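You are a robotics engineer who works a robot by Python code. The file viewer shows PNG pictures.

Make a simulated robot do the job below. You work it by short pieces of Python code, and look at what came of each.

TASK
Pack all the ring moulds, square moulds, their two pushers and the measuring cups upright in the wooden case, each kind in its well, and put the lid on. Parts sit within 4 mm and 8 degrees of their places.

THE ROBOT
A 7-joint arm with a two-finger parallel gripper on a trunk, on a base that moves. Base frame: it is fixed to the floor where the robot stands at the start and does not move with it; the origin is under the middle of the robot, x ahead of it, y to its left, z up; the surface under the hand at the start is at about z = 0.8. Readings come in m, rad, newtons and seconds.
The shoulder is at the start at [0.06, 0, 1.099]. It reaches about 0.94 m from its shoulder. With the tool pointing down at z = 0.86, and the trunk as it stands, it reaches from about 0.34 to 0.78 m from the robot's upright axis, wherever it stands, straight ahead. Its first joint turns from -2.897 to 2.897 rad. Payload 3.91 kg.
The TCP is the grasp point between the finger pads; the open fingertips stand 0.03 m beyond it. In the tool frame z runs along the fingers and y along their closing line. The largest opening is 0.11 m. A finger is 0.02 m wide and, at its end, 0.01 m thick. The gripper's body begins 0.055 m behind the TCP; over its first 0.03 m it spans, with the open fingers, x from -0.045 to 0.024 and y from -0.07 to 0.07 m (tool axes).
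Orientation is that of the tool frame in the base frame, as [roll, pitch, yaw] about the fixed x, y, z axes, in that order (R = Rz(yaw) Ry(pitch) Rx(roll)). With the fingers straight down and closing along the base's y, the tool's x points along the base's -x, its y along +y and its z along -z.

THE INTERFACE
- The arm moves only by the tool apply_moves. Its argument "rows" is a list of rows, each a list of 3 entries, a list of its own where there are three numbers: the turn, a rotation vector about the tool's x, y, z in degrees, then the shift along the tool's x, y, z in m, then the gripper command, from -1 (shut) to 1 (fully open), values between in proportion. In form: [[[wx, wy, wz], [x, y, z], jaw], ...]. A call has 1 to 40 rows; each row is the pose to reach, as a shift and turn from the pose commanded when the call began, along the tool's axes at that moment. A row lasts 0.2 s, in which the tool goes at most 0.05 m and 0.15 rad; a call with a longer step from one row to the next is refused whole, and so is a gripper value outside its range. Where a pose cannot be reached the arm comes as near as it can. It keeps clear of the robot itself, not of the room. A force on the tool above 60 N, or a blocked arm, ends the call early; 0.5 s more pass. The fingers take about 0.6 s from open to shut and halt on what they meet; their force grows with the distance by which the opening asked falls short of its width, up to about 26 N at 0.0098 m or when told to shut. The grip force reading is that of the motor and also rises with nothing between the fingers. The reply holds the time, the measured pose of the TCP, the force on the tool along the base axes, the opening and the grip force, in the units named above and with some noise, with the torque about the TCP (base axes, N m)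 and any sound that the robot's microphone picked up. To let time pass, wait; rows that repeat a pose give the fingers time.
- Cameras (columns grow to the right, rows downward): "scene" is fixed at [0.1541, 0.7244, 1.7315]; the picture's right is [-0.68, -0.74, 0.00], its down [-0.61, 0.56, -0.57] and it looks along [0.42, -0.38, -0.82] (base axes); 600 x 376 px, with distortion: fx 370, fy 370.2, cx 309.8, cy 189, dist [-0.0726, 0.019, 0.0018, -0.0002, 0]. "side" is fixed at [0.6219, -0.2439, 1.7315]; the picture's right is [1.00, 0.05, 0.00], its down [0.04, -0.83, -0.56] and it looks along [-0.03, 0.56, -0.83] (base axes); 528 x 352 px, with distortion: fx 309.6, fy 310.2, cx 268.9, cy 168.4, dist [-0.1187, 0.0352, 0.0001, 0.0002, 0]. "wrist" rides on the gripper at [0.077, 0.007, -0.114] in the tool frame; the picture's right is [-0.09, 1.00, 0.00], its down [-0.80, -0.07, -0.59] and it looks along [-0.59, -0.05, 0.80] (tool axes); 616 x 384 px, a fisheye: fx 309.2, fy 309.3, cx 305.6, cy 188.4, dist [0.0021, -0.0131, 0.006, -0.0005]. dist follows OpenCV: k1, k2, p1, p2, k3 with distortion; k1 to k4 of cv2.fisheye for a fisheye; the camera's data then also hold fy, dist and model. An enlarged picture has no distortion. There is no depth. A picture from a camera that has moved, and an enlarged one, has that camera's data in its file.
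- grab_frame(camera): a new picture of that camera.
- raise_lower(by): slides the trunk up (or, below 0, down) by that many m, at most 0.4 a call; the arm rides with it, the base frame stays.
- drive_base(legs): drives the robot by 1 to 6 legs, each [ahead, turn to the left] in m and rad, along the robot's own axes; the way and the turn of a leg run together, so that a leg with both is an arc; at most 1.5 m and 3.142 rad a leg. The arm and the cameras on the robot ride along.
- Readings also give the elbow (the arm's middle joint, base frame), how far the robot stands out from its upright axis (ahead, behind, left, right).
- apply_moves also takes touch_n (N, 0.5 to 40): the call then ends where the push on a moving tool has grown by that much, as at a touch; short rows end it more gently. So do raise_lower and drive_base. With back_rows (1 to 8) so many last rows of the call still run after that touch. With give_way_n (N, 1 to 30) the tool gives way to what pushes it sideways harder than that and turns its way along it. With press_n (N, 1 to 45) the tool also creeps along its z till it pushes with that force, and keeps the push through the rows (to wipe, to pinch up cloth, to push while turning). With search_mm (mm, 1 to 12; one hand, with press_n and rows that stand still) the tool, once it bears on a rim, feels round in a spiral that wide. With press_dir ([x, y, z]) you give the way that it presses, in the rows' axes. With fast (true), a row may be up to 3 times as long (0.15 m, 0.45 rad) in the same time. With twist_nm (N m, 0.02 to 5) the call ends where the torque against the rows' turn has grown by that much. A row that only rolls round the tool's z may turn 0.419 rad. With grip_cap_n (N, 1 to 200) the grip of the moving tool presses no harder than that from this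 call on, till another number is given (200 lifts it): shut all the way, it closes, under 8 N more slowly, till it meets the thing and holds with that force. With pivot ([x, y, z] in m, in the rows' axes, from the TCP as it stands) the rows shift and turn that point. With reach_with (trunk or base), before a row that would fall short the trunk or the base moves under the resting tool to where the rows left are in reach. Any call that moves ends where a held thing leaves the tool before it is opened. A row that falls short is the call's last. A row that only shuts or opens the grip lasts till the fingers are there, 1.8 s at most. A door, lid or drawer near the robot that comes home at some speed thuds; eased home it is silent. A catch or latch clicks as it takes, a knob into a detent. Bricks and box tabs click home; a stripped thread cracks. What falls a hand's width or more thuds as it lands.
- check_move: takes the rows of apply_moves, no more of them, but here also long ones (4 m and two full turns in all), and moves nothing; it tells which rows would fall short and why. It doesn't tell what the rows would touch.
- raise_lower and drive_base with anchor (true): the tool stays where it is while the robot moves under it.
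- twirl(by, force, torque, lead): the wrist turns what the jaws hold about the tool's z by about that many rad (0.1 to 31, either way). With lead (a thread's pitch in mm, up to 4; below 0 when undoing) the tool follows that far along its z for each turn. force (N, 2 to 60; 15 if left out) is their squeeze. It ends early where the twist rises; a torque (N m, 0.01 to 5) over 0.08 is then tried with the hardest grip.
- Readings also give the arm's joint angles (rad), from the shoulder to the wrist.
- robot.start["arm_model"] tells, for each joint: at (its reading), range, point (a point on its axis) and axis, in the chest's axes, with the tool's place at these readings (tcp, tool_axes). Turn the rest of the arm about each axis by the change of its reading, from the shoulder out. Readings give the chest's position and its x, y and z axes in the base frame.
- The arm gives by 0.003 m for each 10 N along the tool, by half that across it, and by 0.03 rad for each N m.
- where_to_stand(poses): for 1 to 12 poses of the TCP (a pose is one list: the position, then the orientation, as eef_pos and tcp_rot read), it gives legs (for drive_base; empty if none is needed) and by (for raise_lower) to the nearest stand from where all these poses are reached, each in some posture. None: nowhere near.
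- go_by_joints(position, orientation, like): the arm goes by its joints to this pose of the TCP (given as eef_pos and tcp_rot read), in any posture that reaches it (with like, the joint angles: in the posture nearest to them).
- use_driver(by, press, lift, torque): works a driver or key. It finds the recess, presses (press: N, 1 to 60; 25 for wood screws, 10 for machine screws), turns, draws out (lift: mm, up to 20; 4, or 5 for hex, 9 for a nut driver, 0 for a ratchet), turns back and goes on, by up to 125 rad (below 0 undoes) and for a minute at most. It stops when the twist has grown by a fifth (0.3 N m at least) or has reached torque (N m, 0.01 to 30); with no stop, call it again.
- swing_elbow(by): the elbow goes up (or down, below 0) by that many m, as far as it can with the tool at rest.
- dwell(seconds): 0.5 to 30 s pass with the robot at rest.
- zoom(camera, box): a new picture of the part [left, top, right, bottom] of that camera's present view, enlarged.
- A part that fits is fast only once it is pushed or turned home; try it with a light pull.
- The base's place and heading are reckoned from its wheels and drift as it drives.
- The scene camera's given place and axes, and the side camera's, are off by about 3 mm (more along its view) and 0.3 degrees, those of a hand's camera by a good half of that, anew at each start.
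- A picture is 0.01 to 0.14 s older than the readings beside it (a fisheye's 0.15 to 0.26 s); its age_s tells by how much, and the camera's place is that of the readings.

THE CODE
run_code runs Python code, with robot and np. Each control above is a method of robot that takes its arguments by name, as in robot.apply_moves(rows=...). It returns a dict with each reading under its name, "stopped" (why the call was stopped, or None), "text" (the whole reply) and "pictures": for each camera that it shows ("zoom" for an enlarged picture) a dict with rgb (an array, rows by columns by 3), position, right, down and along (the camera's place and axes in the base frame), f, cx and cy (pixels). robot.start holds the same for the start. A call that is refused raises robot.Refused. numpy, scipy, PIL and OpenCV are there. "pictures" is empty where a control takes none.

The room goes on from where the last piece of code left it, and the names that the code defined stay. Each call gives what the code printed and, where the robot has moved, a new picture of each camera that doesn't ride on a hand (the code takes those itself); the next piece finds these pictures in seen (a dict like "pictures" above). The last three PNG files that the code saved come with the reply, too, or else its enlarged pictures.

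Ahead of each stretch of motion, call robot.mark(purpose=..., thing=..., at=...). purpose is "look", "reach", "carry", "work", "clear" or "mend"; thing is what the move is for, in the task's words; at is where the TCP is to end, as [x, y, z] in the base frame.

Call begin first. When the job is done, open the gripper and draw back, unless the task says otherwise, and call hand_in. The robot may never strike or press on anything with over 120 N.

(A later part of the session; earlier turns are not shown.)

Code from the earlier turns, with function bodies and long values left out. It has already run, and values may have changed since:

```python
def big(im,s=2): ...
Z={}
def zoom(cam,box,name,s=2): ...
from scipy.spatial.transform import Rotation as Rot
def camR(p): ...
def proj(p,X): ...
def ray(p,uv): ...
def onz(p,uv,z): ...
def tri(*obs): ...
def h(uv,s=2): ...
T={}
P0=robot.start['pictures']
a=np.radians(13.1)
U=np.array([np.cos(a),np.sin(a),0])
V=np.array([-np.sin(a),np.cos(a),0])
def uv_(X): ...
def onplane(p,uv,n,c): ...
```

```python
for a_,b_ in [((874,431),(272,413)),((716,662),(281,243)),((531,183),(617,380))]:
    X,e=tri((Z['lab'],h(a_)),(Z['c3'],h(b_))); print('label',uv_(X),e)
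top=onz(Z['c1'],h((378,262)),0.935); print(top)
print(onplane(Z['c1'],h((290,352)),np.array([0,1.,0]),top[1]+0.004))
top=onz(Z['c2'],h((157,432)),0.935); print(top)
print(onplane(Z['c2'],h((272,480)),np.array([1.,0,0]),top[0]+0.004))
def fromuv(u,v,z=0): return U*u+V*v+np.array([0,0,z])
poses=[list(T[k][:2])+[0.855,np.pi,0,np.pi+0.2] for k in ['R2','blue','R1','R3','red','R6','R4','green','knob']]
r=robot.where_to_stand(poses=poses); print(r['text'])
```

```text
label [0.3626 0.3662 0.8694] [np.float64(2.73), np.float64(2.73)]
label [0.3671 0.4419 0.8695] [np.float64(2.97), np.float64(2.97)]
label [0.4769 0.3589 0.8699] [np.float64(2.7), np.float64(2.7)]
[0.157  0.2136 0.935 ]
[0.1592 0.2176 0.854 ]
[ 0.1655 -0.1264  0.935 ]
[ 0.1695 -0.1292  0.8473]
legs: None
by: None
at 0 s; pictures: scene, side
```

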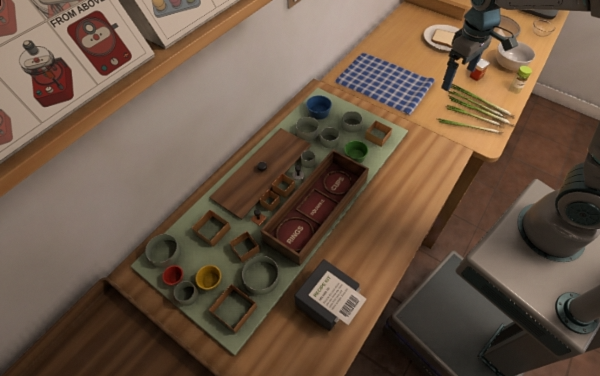

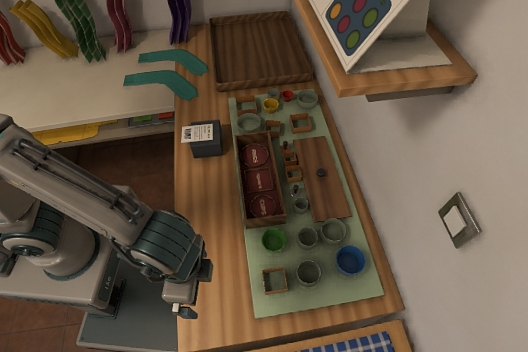

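```python
for ks in (['R2'],['blue'],['R2','R1'],['R2','green'],['R2','R4'],['R2','R3'],['blue','red'],['blue','yel'],['R2','blue']):
    poses=[list(T[k][:2])+[0.855,np.pi,0,np.pi+0.2] for k in ks]
    r=robot.where_to_stand(poses=poses); 
    legs=r.get('legs'); s=''
    if legs is not None:
        x=y=th=0
        for d,t in legs:
            if abs(t)<1e-6: x+=d*np.cos(th); y+=d*np.sin(th)
            else: x+=d/t*(np.sin(th+t)-np.sin(th)); y-=d/t*(np.cos(th+t)-np.cos(th)); th+=t
        s=(uv_(np.array([x,y,0])),th)
    print(ks,legs,r.get('by'),s)
AM=robot.start['arm_model']
def fk(q):
    M=np.eye(4); pts=[]
    for i in range(7):
        ax=np.array(AM['axis'][i]);ax/=np.linalg.norm(ax); p=np.array(AM['point'][i])
        pts.append((M@np.r_[p,1])[:3])
        R=Rot.from_rotvec(ax*(q[i]-AM['at'][i])).as_matrix(); J=np.eye(4);J[:3,:3]=R;J[:3,3]=p-R@p
        M=M@J
    return (M@np.r_[AM['tcp'],1])[:3], M[:3,:3]@np.array(AM['tool_axes']).T, pts
q=np.array(AM['at'])
for j4 in (0.035,0.2,0.4,0.6,0.8):
    q[3]=j4; p,R,pts=fk(q); print(j4,np.linalg.norm(pts[5]-pts[1]))
```

```text
['R2'] None None 
['blue'] None None 
['R2', 'R1'] None None 
['R2', 'green'] None None 
['R2', 'R4'] None None 
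['R2', 'R3'] None None 
['blue', 'red'] None None 
['blue', 'yel'] None None 
['R2', 'blue'] None None 
0.035 0.7312164439804498
0.2 0.733909590905781
0.4 0.7304928262677327
0.6 0.7197895550991678
0.8 0.7019072834119245
at 0 s; pictures: scene, side
```

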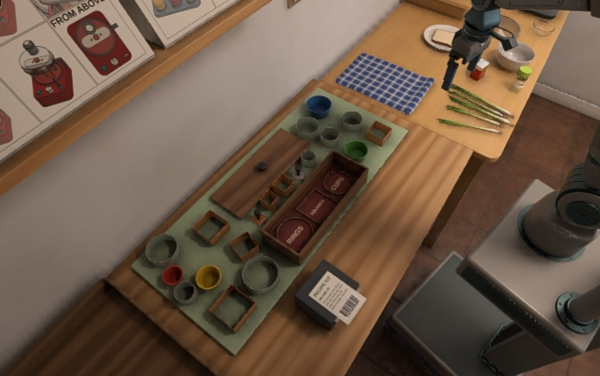

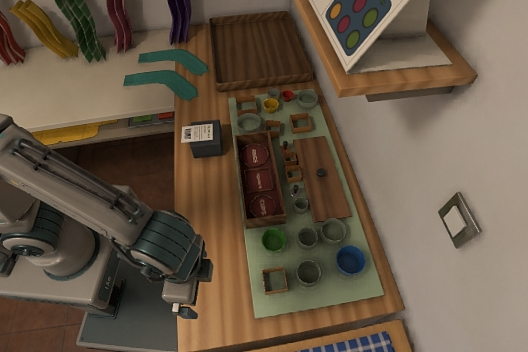

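```python
def legend(legs):
    x=y=th=0
    for d,t in legs:
        if abs(t)<1e-6: x+=d*np.cos(th); y+=d*np.sin(th)
        else: x+=d/t*(np.sin(th+t)-np.sin(th)); y-=d/t*(np.cos(th+t)-np.cos(th)); th+=t
    return uv_(np.array([x,y,0])),th
for (u,v) in [(0.6,0.2),(0.7,0.2),(0.76,0.2),(0.80,0.2),(0.83,0.2),(0.86,0.2),(0.62,0.45),(0.72,0.53),(0.8,0.58),(0.81,-0.04),(0.83,-0.1)]:
    r=robot.where_to_stand(poses=[list(fromuv(u,v,0.855))+[np.pi,0,np.pi+0.2]]); legs=r.get('legs')
    print(u,v,legs,r.get('by'),legend(legs) if legs is not None else '')
```

```text
0.6 0.2 [] 0.0 (array([0., 0., 0.]), 0)
0.7 0.2 [[0.0, -1.571], [-0.225, 0.0], [0.0, 1.833]] 0.0 (array([0.051 , 0.2191, 0.    ]), 0.262)
0.76 0.2 [[0.0, -1.571], [-0.225, 0.0], [0.0, 1.833]] 0.0 (array([0.051 , 0.2191, 0.    ]), 0.262)
0.8 0.2 [[0.0, -1.571], [-0.225, 0.0], [0.0, 1.833]] 0.0 (array([0.051 , 0.2191, 0.    ]), 0.262)
0.83 0.2 None None 
0.86 0.2 None None 
0.62 0.45 [[0.0, -1.326], [-0.3092, 0.0], [0.0, 1.326]] 0.0 (array([-0.005 ,  0.3092,  0.    ]), 0.0)
0.72 0.53 [[0.0, -1.429], [-0.5303, 0.0], [0.0, 1.691]] 0.0 (array([0.046 , 0.5283, 0.    ]), 0.262)
0.8 0.58 [[0.0, -1.429], [-0.5303, 0.0], [0.0, 1.691]] 0.0 (array([0.046 , 0.5283, 0.    ]), 0.262)
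0.81 -0.04 None None 
0.83 -0.1 None None
at 0 s; pictures: scene, side
```

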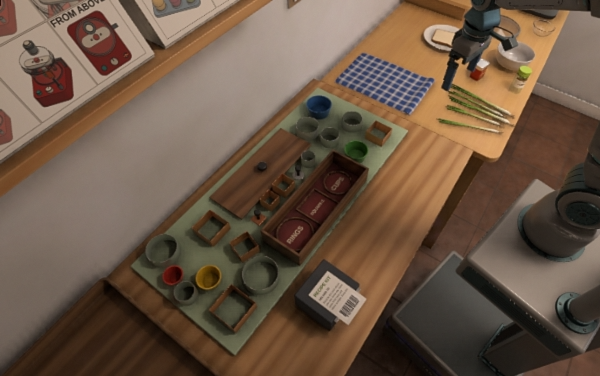

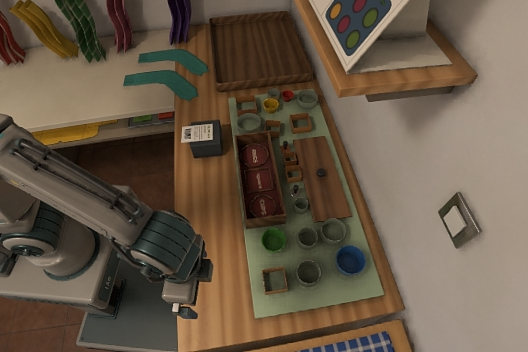

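```python
def gam(im,g=0.55): return (255*(im/255.)**g).astype(np.uint8)
p=zoom('side',[170,290,420,352],'g1'); big(gam(p['rgb'])).save('g1.png')
p=zoom('wrist',[190,0,330,220],'g2'); big(gam(p['rgb'])).save('g2.png')
p=zoom('scene',[0,230,200,376],'g3'); big(gam(p['rgb'])).save('g3.png')
```

```text
at 0 s; pictures: g1.png, g2.png, g3.png
```

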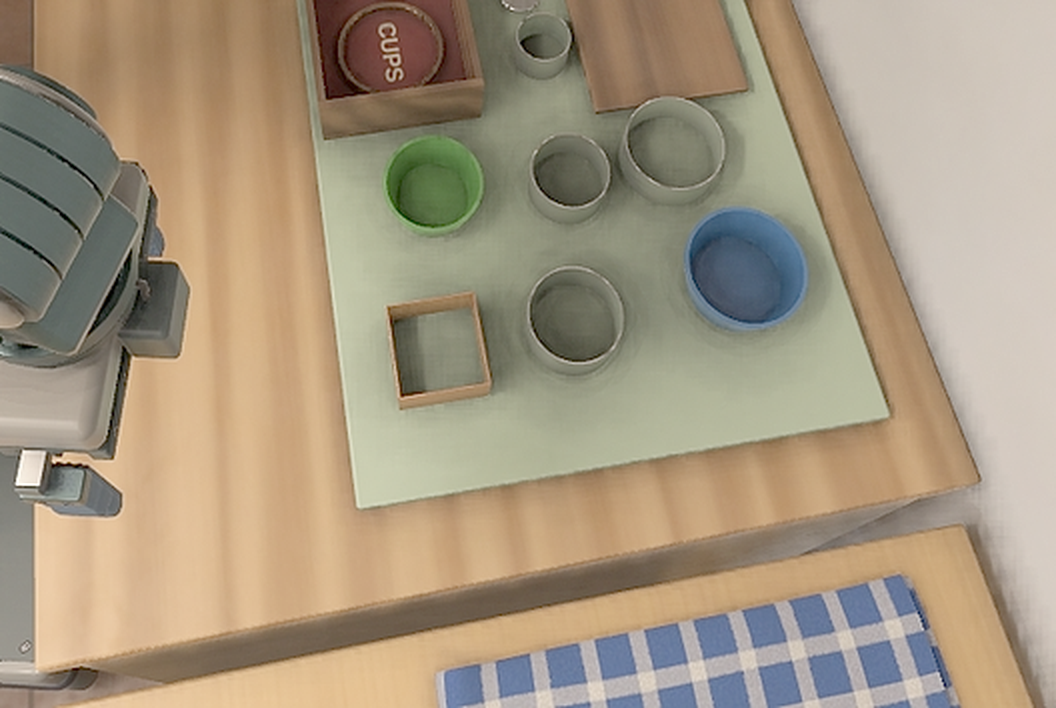

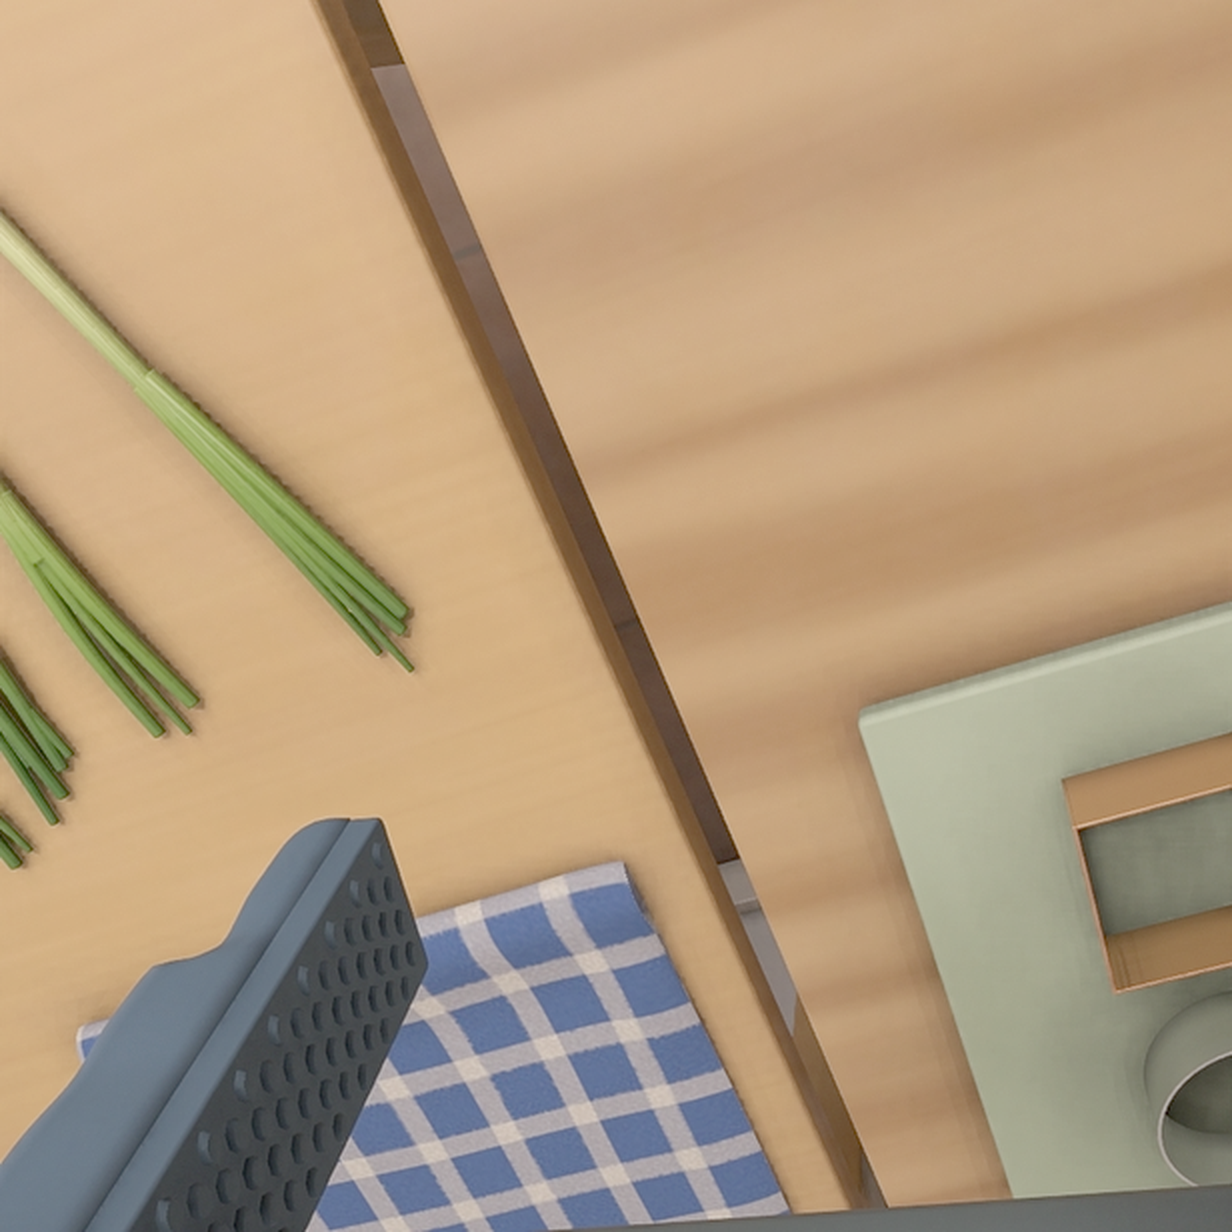

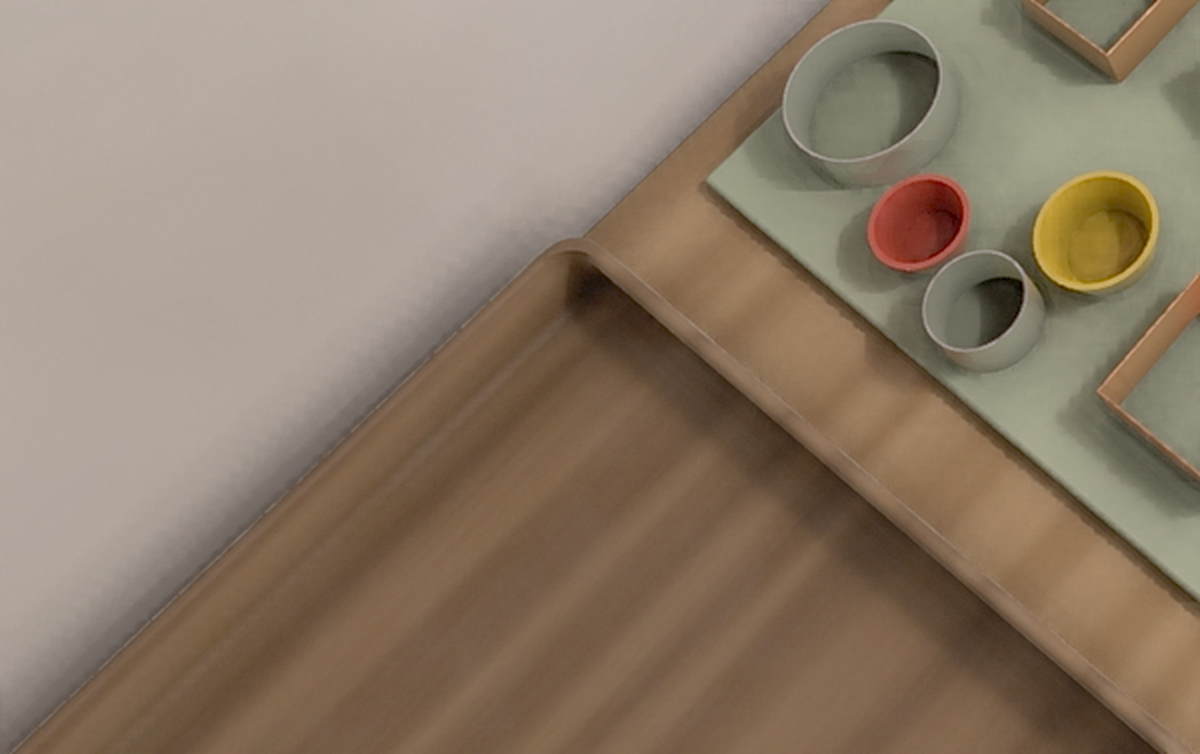

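```python
c=uv_(onz(Z['g1'],h((36,674)),0.80)); print('corner',c, uv_(onz(Z['g1'],h((979,482)),0.80)))
for uv in [(75,668),(105,685),(90,676),(945,494),(800,553)]: print(uv_(onplane(Z['g1'],h(uv),V,c[1])))
print('screw FR',tri((Z['c1'],h((279,247))),(Z['g1'],h((25,646)))))
p=zoom('side',[100,300,210,352],'g4'); big(gam(p['rgb'])).save('g4.png')
p=zoom('scene',[360,280,470,376],'g5'); big(gam(p['rgb'])).save('g5.png')
p=zoom('scene',[400,150,500,270],'g6'); big(gam(p['rgb'])).save('g6.png')
```

```text
corner [ 0.3178 -0.3022  0.8   ] [ 0.9606 -0.3063  0.8   ]
[ 0.339  -0.3022  0.7848]
[ 0.3184 -0.3022  0.5908]
[ 0.3305 -0.3022  0.7006]
[ 0.9728 -0.3022  0.7065]
[ 0.9424 -0.3022  0.3935]
screw FR (array([ 0.2129, -0.1872,  0.2465]), [np.float64(3.61), np.float64(3.61)])
at 0 s; pictures: g4.png, g5.png, g6.png
```

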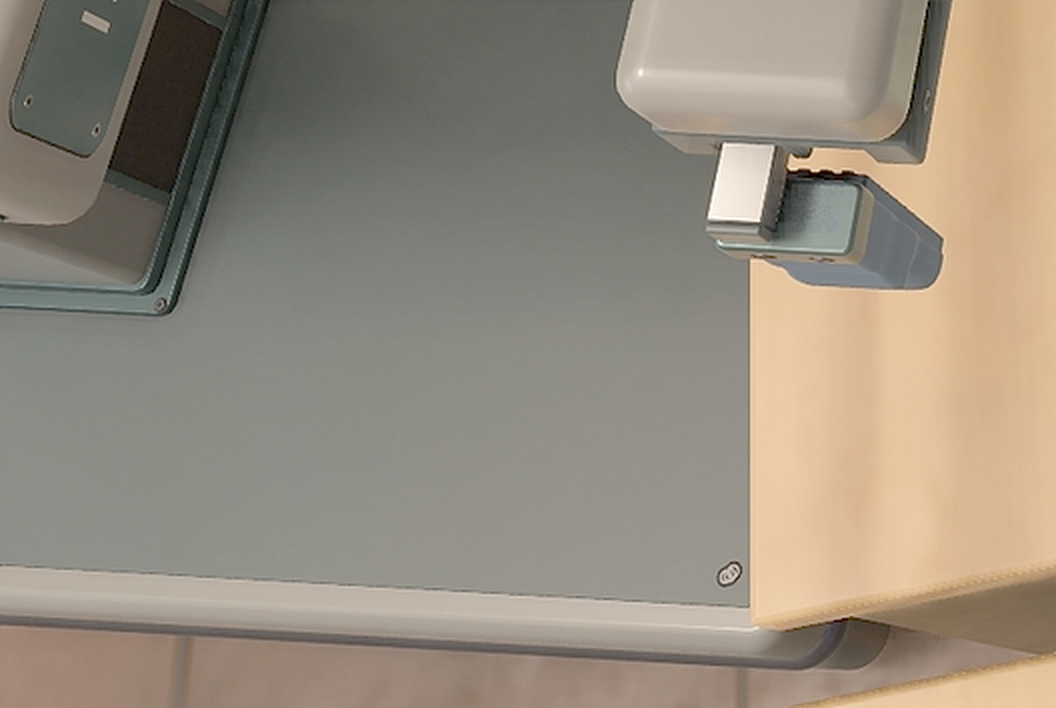

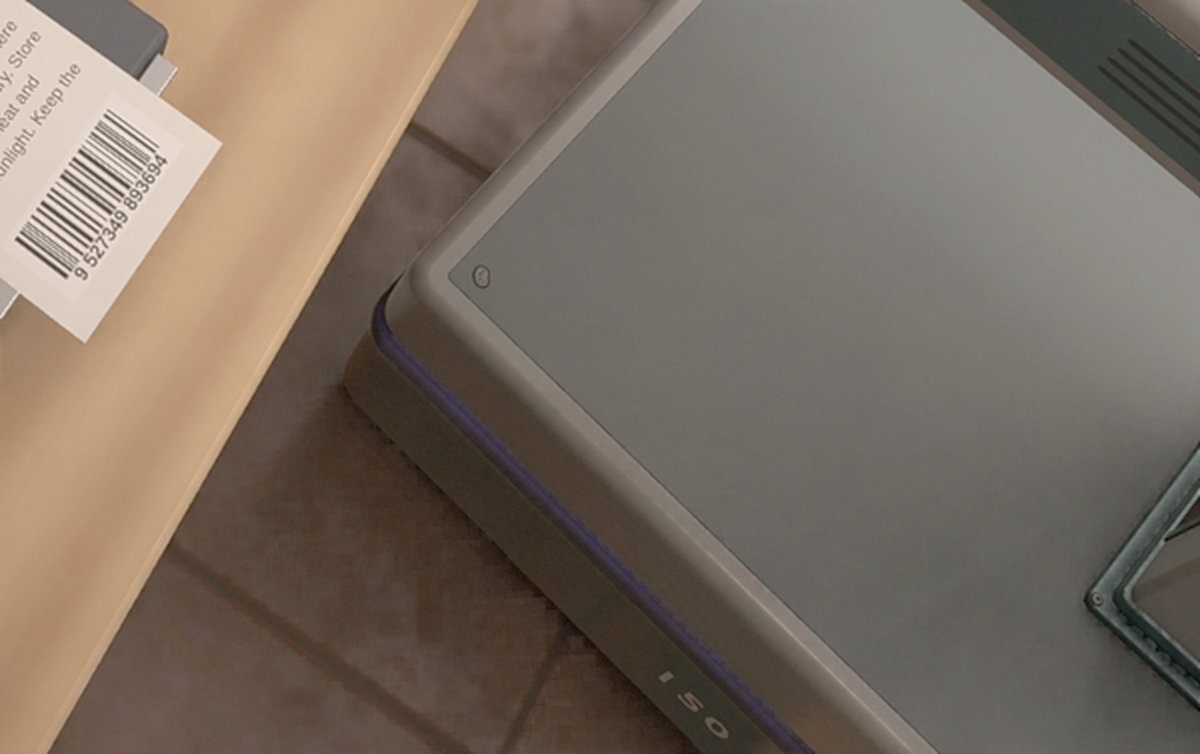

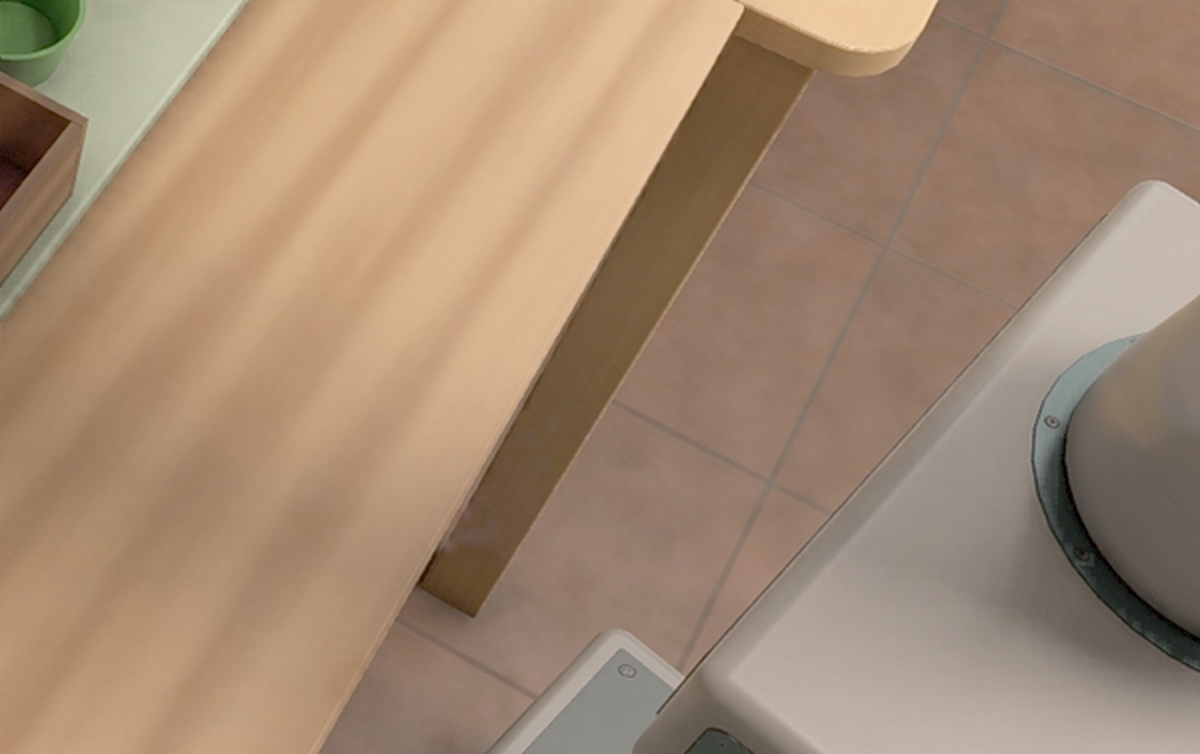

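```python
p=zoom('side',[0,0,230,153],'g4'); big(gam(p['rgb'],0.8)).save('g4.png')
p=zoom('side',[105,30,225,125],'g5'); big(gam(p['rgb'],0.8)).save('g5.png')
```

```text
at 0 s; pictures: g4.png, g5.png
```

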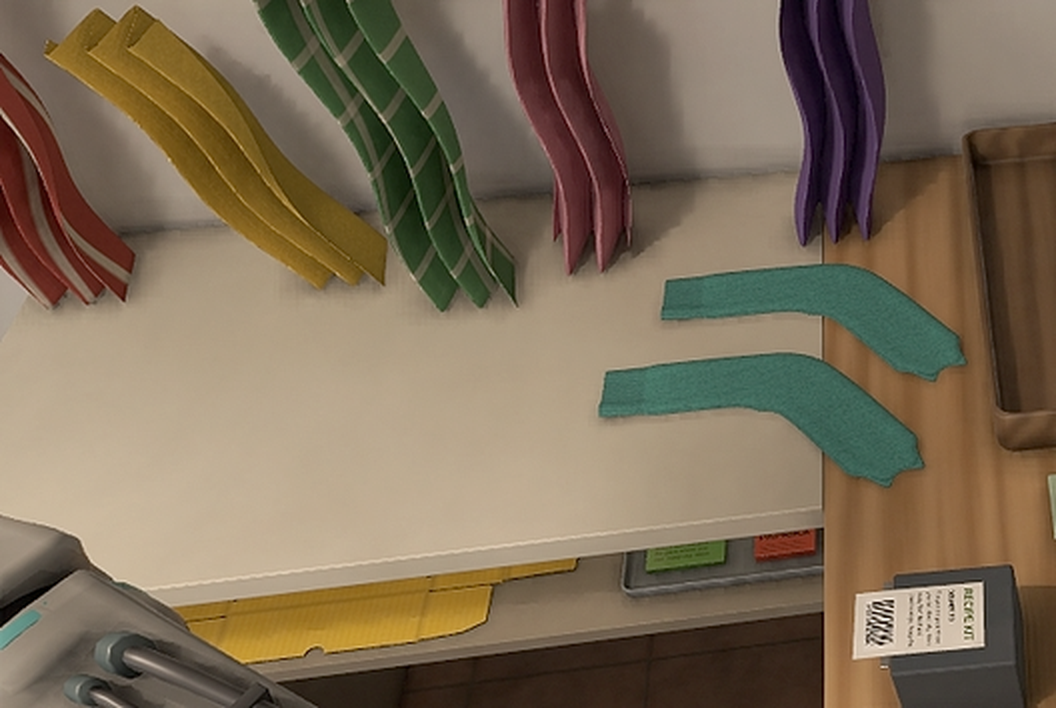

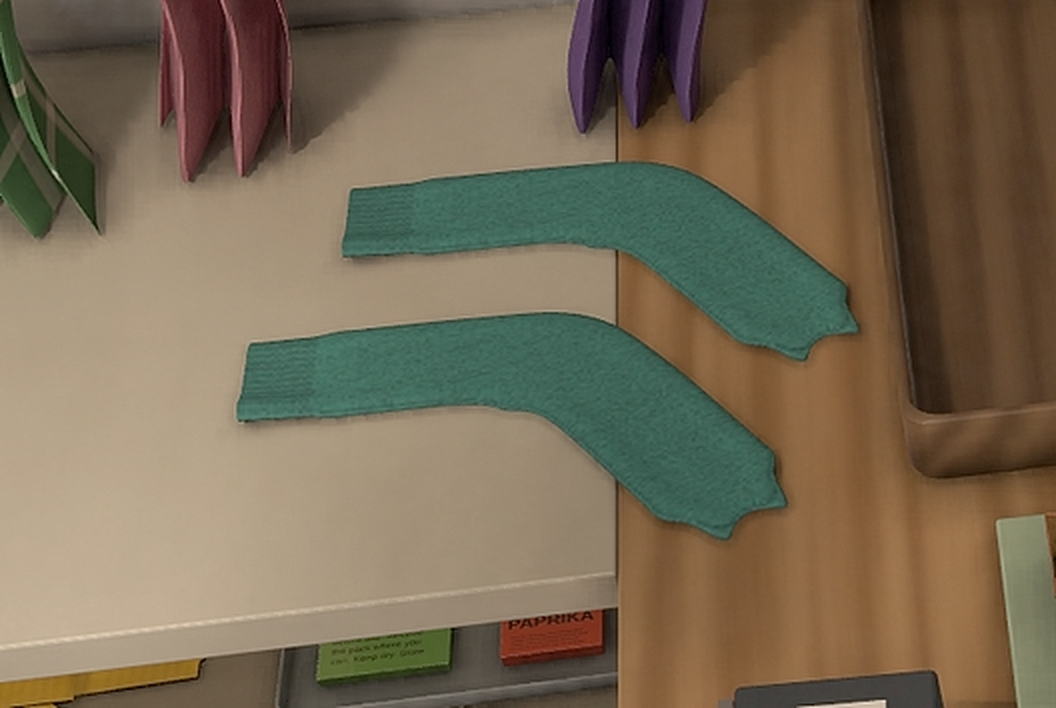

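```python
robot.mark(purpose='reach',thing='stand in front of the wooden case',at=[0.48,0.37,1.13])
r=robot.drive_base(legs=[[-0.05,1.712]]); print(r['text'])
w=robot.grab_frame(camera='wrist')['pictures']['wrist']; Z['w1']=w; big(gam(w['rgb'],0.7)).save('w1.png')
```

```text
clock: 4.5
eef_pos: [-0.0033, 0.4467, 1.1314]
tcp_rot: [3.141, 0.001, -1.417]
ft_force: [0.1, -0.7, -0.4]
wrist_torque: [0.01, 0.01, 0.0]
grip_width: 0.1099
grasp_force: 0.0
joint angles: [-0.157, 0.166, -0.44, 1.909, 0.079, 1.084, -0.314]
elbow: [-0.0541, 0.1232, 1.468]
trunk travel left (down, up): [-0.544, 0.066]
robot x, y, heading: [-0.0279, -0.0347, 1.726]
stands out: [0.522, 0.257, 0.267, 0.258]
chest position: [-0.028, -0.0324, 1.0981]
chest axes: [[-0.1534, 0.9882, -0.0003], [-0.9882, -0.1534, 0.0], [0.0, 0.0003, 1.0]]
at 5 s; pictures: scene, side, w1.png
```

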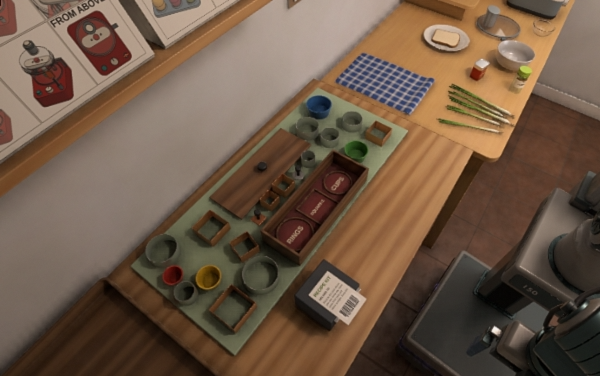

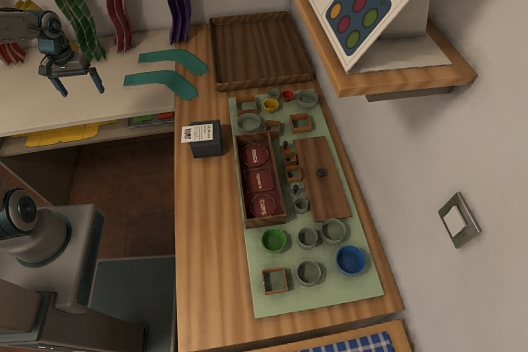

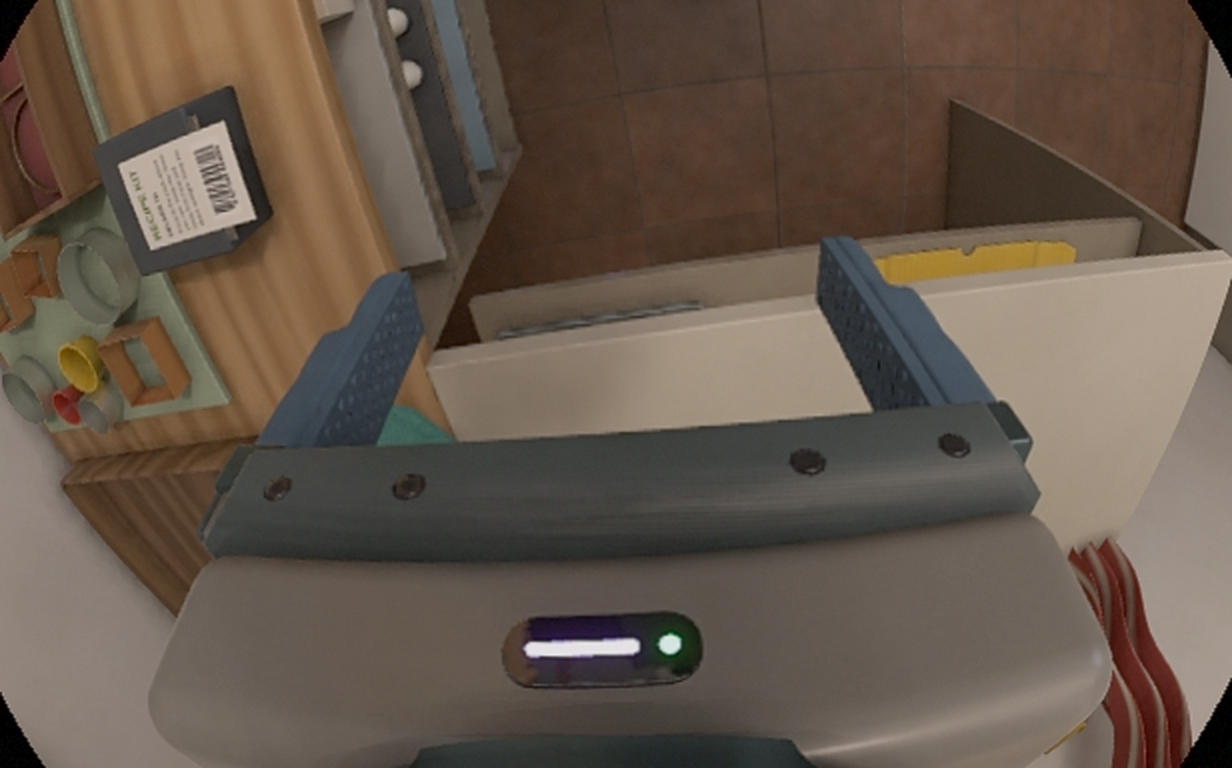

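```python
for uv in [(521,148),(508,80),(488,5)]: print(uv_(onz(Z['w1'],h(uv),0.0)))
for uv in [(430,365),(350,135),(312,5)]: print('top edge',uv_(onz(Z['w1'],h(uv),0.8)))
print('left table',uv_(onz(Z['w1'],h((1225,252)),0.8)),uv_(onz(Z['w1'],h((950,100)),0.0)))
p=zoom('wrist',[140,0,290,190],'g4',1); big(gam(p['rgb'],0.6),1.5).save('g4.png')
print(uv_(np.array([-0.0279,-0.0347,0])))
```

```text
[0.3221 0.6593 0.    ]
[0.3173 0.5126 0.    ]
[0.3239 0.3524 0.    ]
top edge [0.2986 0.6434 0.8   ]
top edge [0.2978 0.4249 0.8   ]
top edge [0.2985 0.3171 0.8   ]
left table [-0.593   0.6204  0.8   ] [-0.6108  0.6482  0.    ]
[-0.035  -0.0275  0.    ]
at 5 s; pictures: g4.png
```

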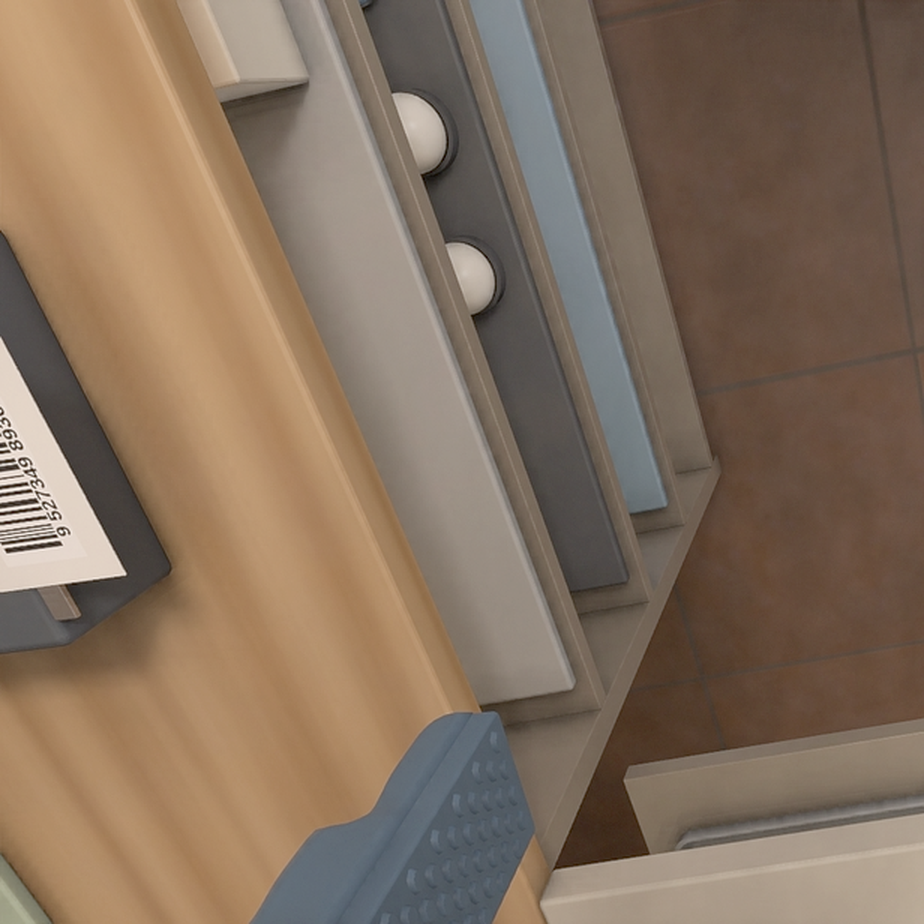

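```python
for uv in [(225,121),(253,220),(119,165)]: print('label',uv_(onz(Z['w1'],h(uv),0.8695)))
p=zoom('side',[30,40,120,105],'g4'); p=zoom('scene',[450,305,550,376],'g5'); p=zoom('side',[60,220,200,352],'g6')
def Rof(r): return Rot.from_euler('xyz',r['tcp_rot']).as_matrix()
R=Rof(r); tcp=np.array(r['eef_pos'])
for s in (1,-1):
    X=tcp+R@np.array([0,s*0.055,0.03]); print(X,proj(Z['g4'],X)*2+.5,proj(Z['g5'],X)*2+.5)
```

```text
label [0.3551 0.376  0.8695]
label [0.3622 0.4523 0.8695]
label [0.4706 0.372  0.8695]
[-0.0577  0.4383  1.1014] [[425.5926 579.1536]] [[1047.0767 1029.8549]]
[0.051  0.4552 1.1014] [[790.2631 553.5511]] [[349.2273 530.5858]]
at 5 s; pictures: g4.png, g5.png, g6.png
```

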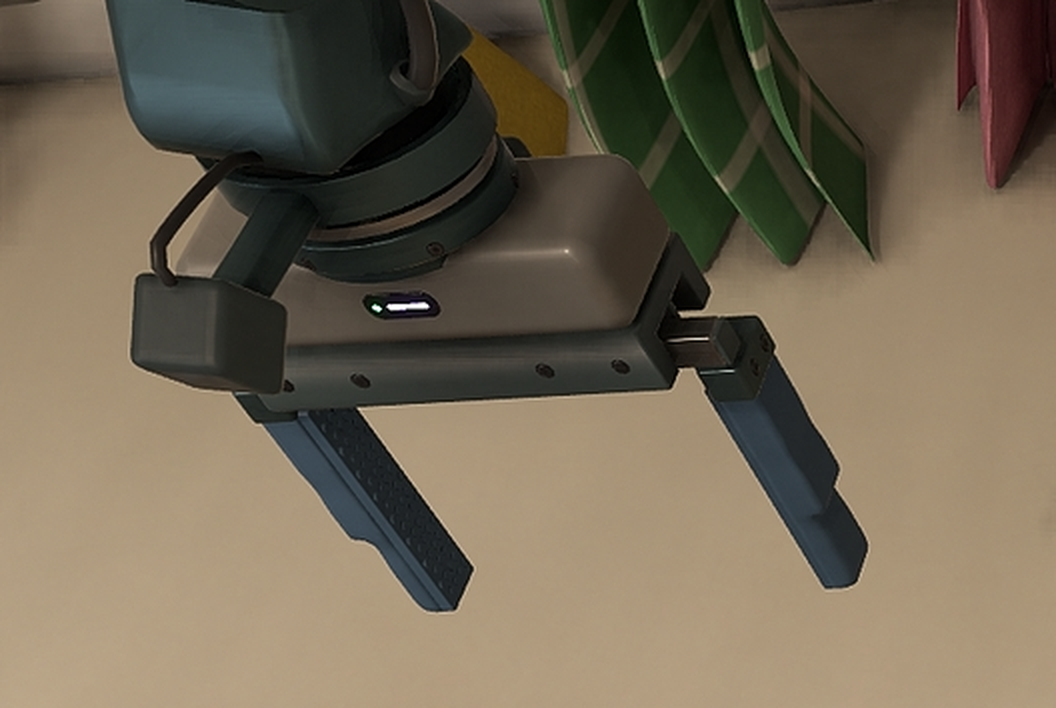

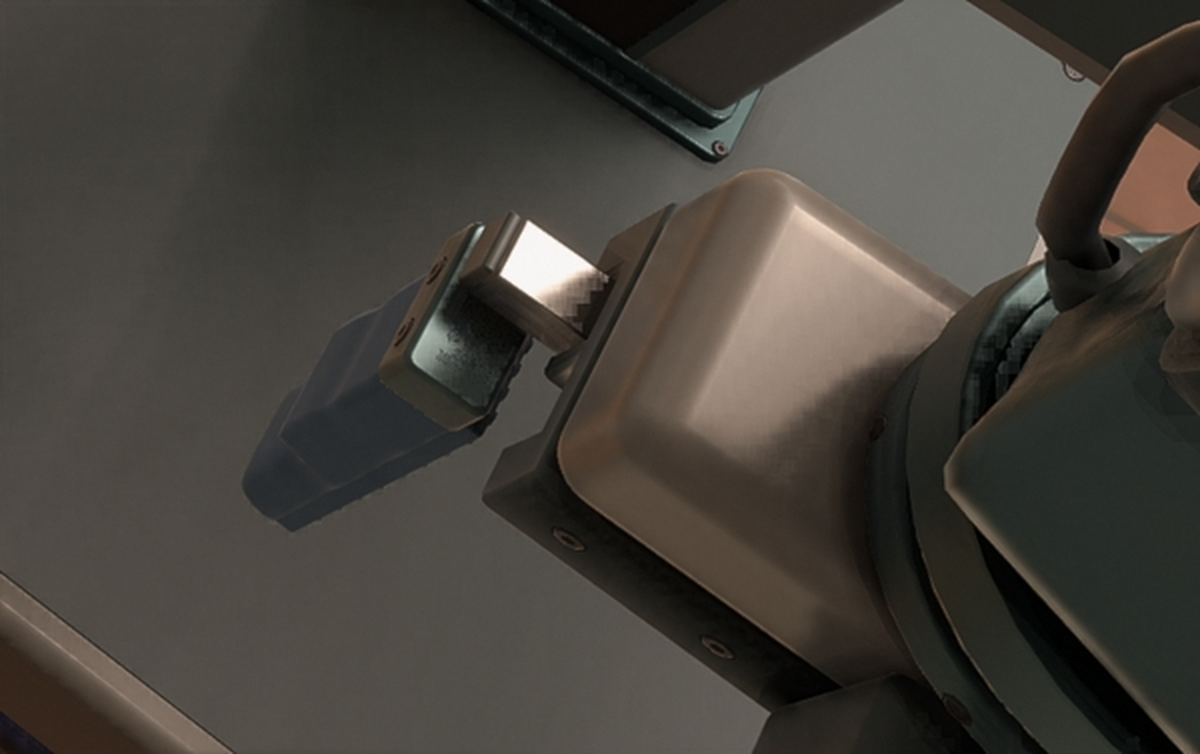

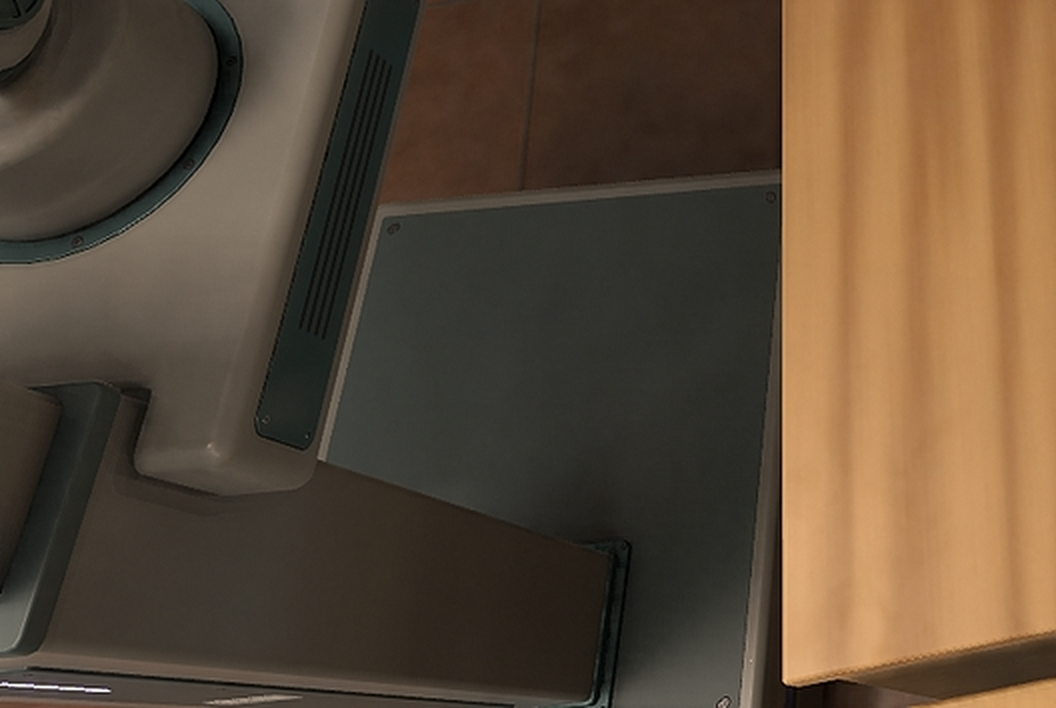

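```python
a_=onz(Z['g6'],h((392,229)),0.2465); b_=onz(Z['g6'],h((770,197)),0.2465); print(uv_(a_),uv_(b_),np.linalg.norm(a_-b_))
d=uv_(a_)-uv_(b_); hd=np.arctan2(d[1],d[0])-np.pi/2; print('heading rel',np.degrees(hd)%360)
m=(uv_(a_)+uv_(b_))/2; print('centre',m[:2]-0.213*np.array([np.cos(hd),np.sin(hd)]))
def sim(legs,u,v,th):
    mx=0
    for d,t in legs:
        for i in range(100):
            th+=t/200; u+=d/100*np.cos(th); v+=d/100*np.sin(th); th+=t/200
            for cx,cy in [(.25,.23),(.25,-.23),(-.25,.23),(-.25,-.23)]: mx=max(mx,u+cx*np.cos(th)-cy*np.sin(th))
        print(round(u,3),round(v,3),round(np.degrees(th),1),'max corner u',round(mx,3))
sim([[0.245,0.24],[0.06,-1.73]],-0.03,-0.033,np.radians(85.2))
```

```text
[-0.1982  0.2045  0.2465] [0.1704 0.169  0.2465] 0.37024487357025554
heading rel 84.49322578738536
centre [-0.0343 -0.0252]
-0.039 0.211 99.0 max corner u 0.227
-0.004 0.251 -0.2 max corner u 0.313
at 5 s; pictures: none, as the robot has not moved
```

```python
r=robot.drive_base(legs=[[0.24,0.25],[0.06,-1.715]]); print(r['text'])
p=zoom('scene',[320,230,520,376],'g5'); p=zoom('side',[40,130,220,290],'g6')
w=robot.grab_frame(camera='wrist')['pictures']['wrist']; Z['w2']=w; big(gam(w['rgb'],0.7)).save('w2.png')
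```

```text
clock: 10.4
eef_pos: [0.4087, 0.2522, 1.1319]
tcp_rot: [-3.141, 0.0, -2.91]
ft_force: [1.0, -0.1, 0.4]
wrist_torque: [-0.01, 0.02, -0.01]
grip_width: 0.1099
grasp_force: 0.1
joint angles: [-0.157, 0.164, -0.44, 1.911, 0.08, 1.082, -0.314]
elbow: [0.0834, 0.2733, 1.4672]
trunk travel left (down, up): [-0.544, 0.066]
robot x, y, heading: [-0.0719, 0.2425, 0.235]
stands out: [0.521, 0.25, 0.267, 0.258]
chest position: [-0.0713, 0.2401, 1.099]
chest axes: [[0.9729, 0.231, -0.0003], [-0.231, 0.9729, -0.0001], [0.0003, 0.0001, 1.0]]
at 10 s; pictures: scene, side, g5.png, g6.png, w2.png
```

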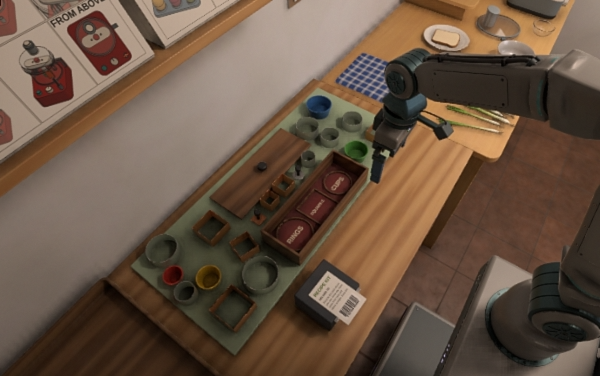

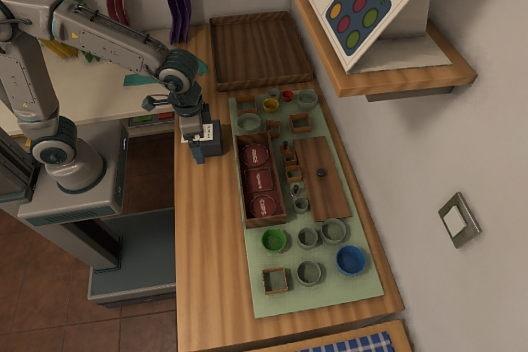

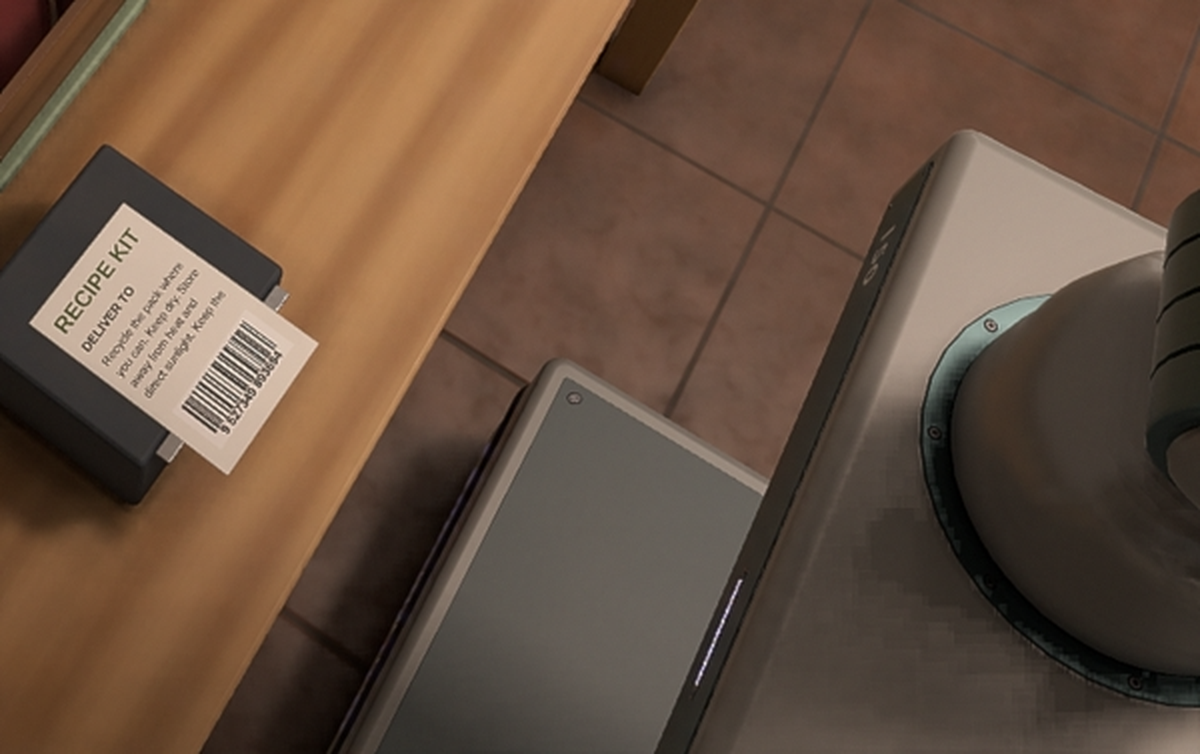

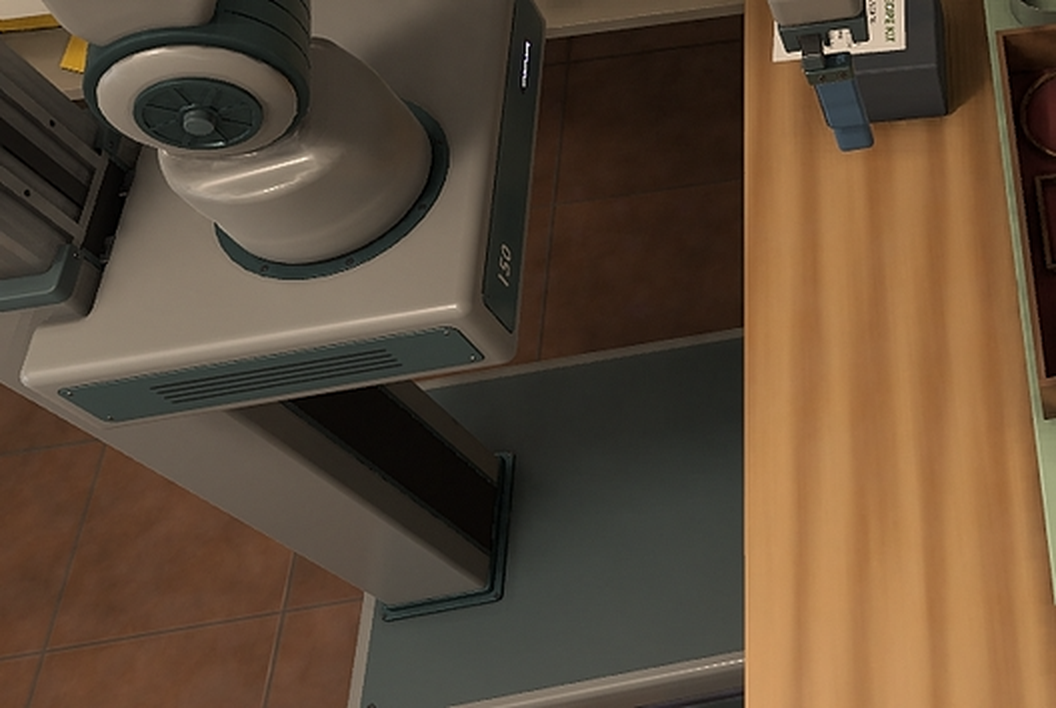

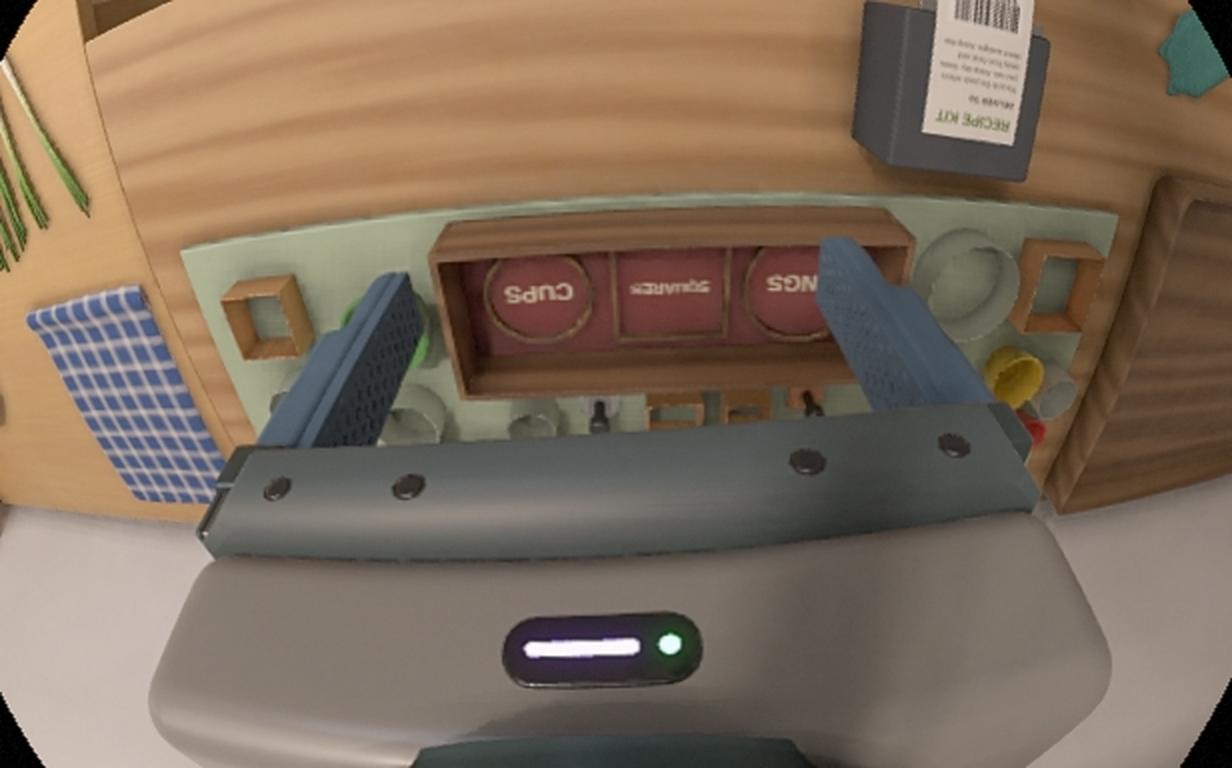

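```python
print('FR screw',uv_(onz(Z['g5'],h((574,398)),0.2465)))
e1=uv_(onz(Z['g5'],h((560,380)),0.2465)); e2=uv_(onz(Z['g5'],h((378,750)),0.2465)); print(e1,e2,np.degrees(np.arctan2(e1[0]-e2[0],e2[1]-e1[1])))
print('edge',uv_(onz(Z['g5'],h((630,2)),0.8)),uv_(onz(Z['g5'],h((202,750)),0.8)))
print('reading',uv_(np.array([-0.0719,0.2425,0])))
for uv in [(437,265),(462,398),(915,243)]: print('case by wrist',uv_(onz(Z['w2'],h(uv),0.869)))
for uv in [(181,251),(1118,214)]: print('mat by wrist',uv_(onz(Z['w2'],h(uv),0.805)))
print('corner',uv_(onz(Z['w2'],h((86,43)),0.8)))
```

```text
FR screw [0.2011 0.0679 0.2465]
[0.2166 0.061  0.2465] [0.2114 0.3808 0.2465] 0.9341692416692479
edge [0.3123 0.0672 0.8   ] [0.316  0.5339 0.8   ]
reading [-0.0151  0.2525  0.    ]
case by wrist [0.5491 0.0225 0.869 ]
case by wrist [0.6655 0.0147 0.869 ]
case by wrist [0.5549 0.3596 0.869 ]
mat by wrist [ 0.526  -0.2502  0.805 ]
mat by wrist [0.5505 0.6264 0.805 ]
corner [ 0.307  -0.2955  0.8   ]
at 10 s; pictures: none, as the robot has not moved
```

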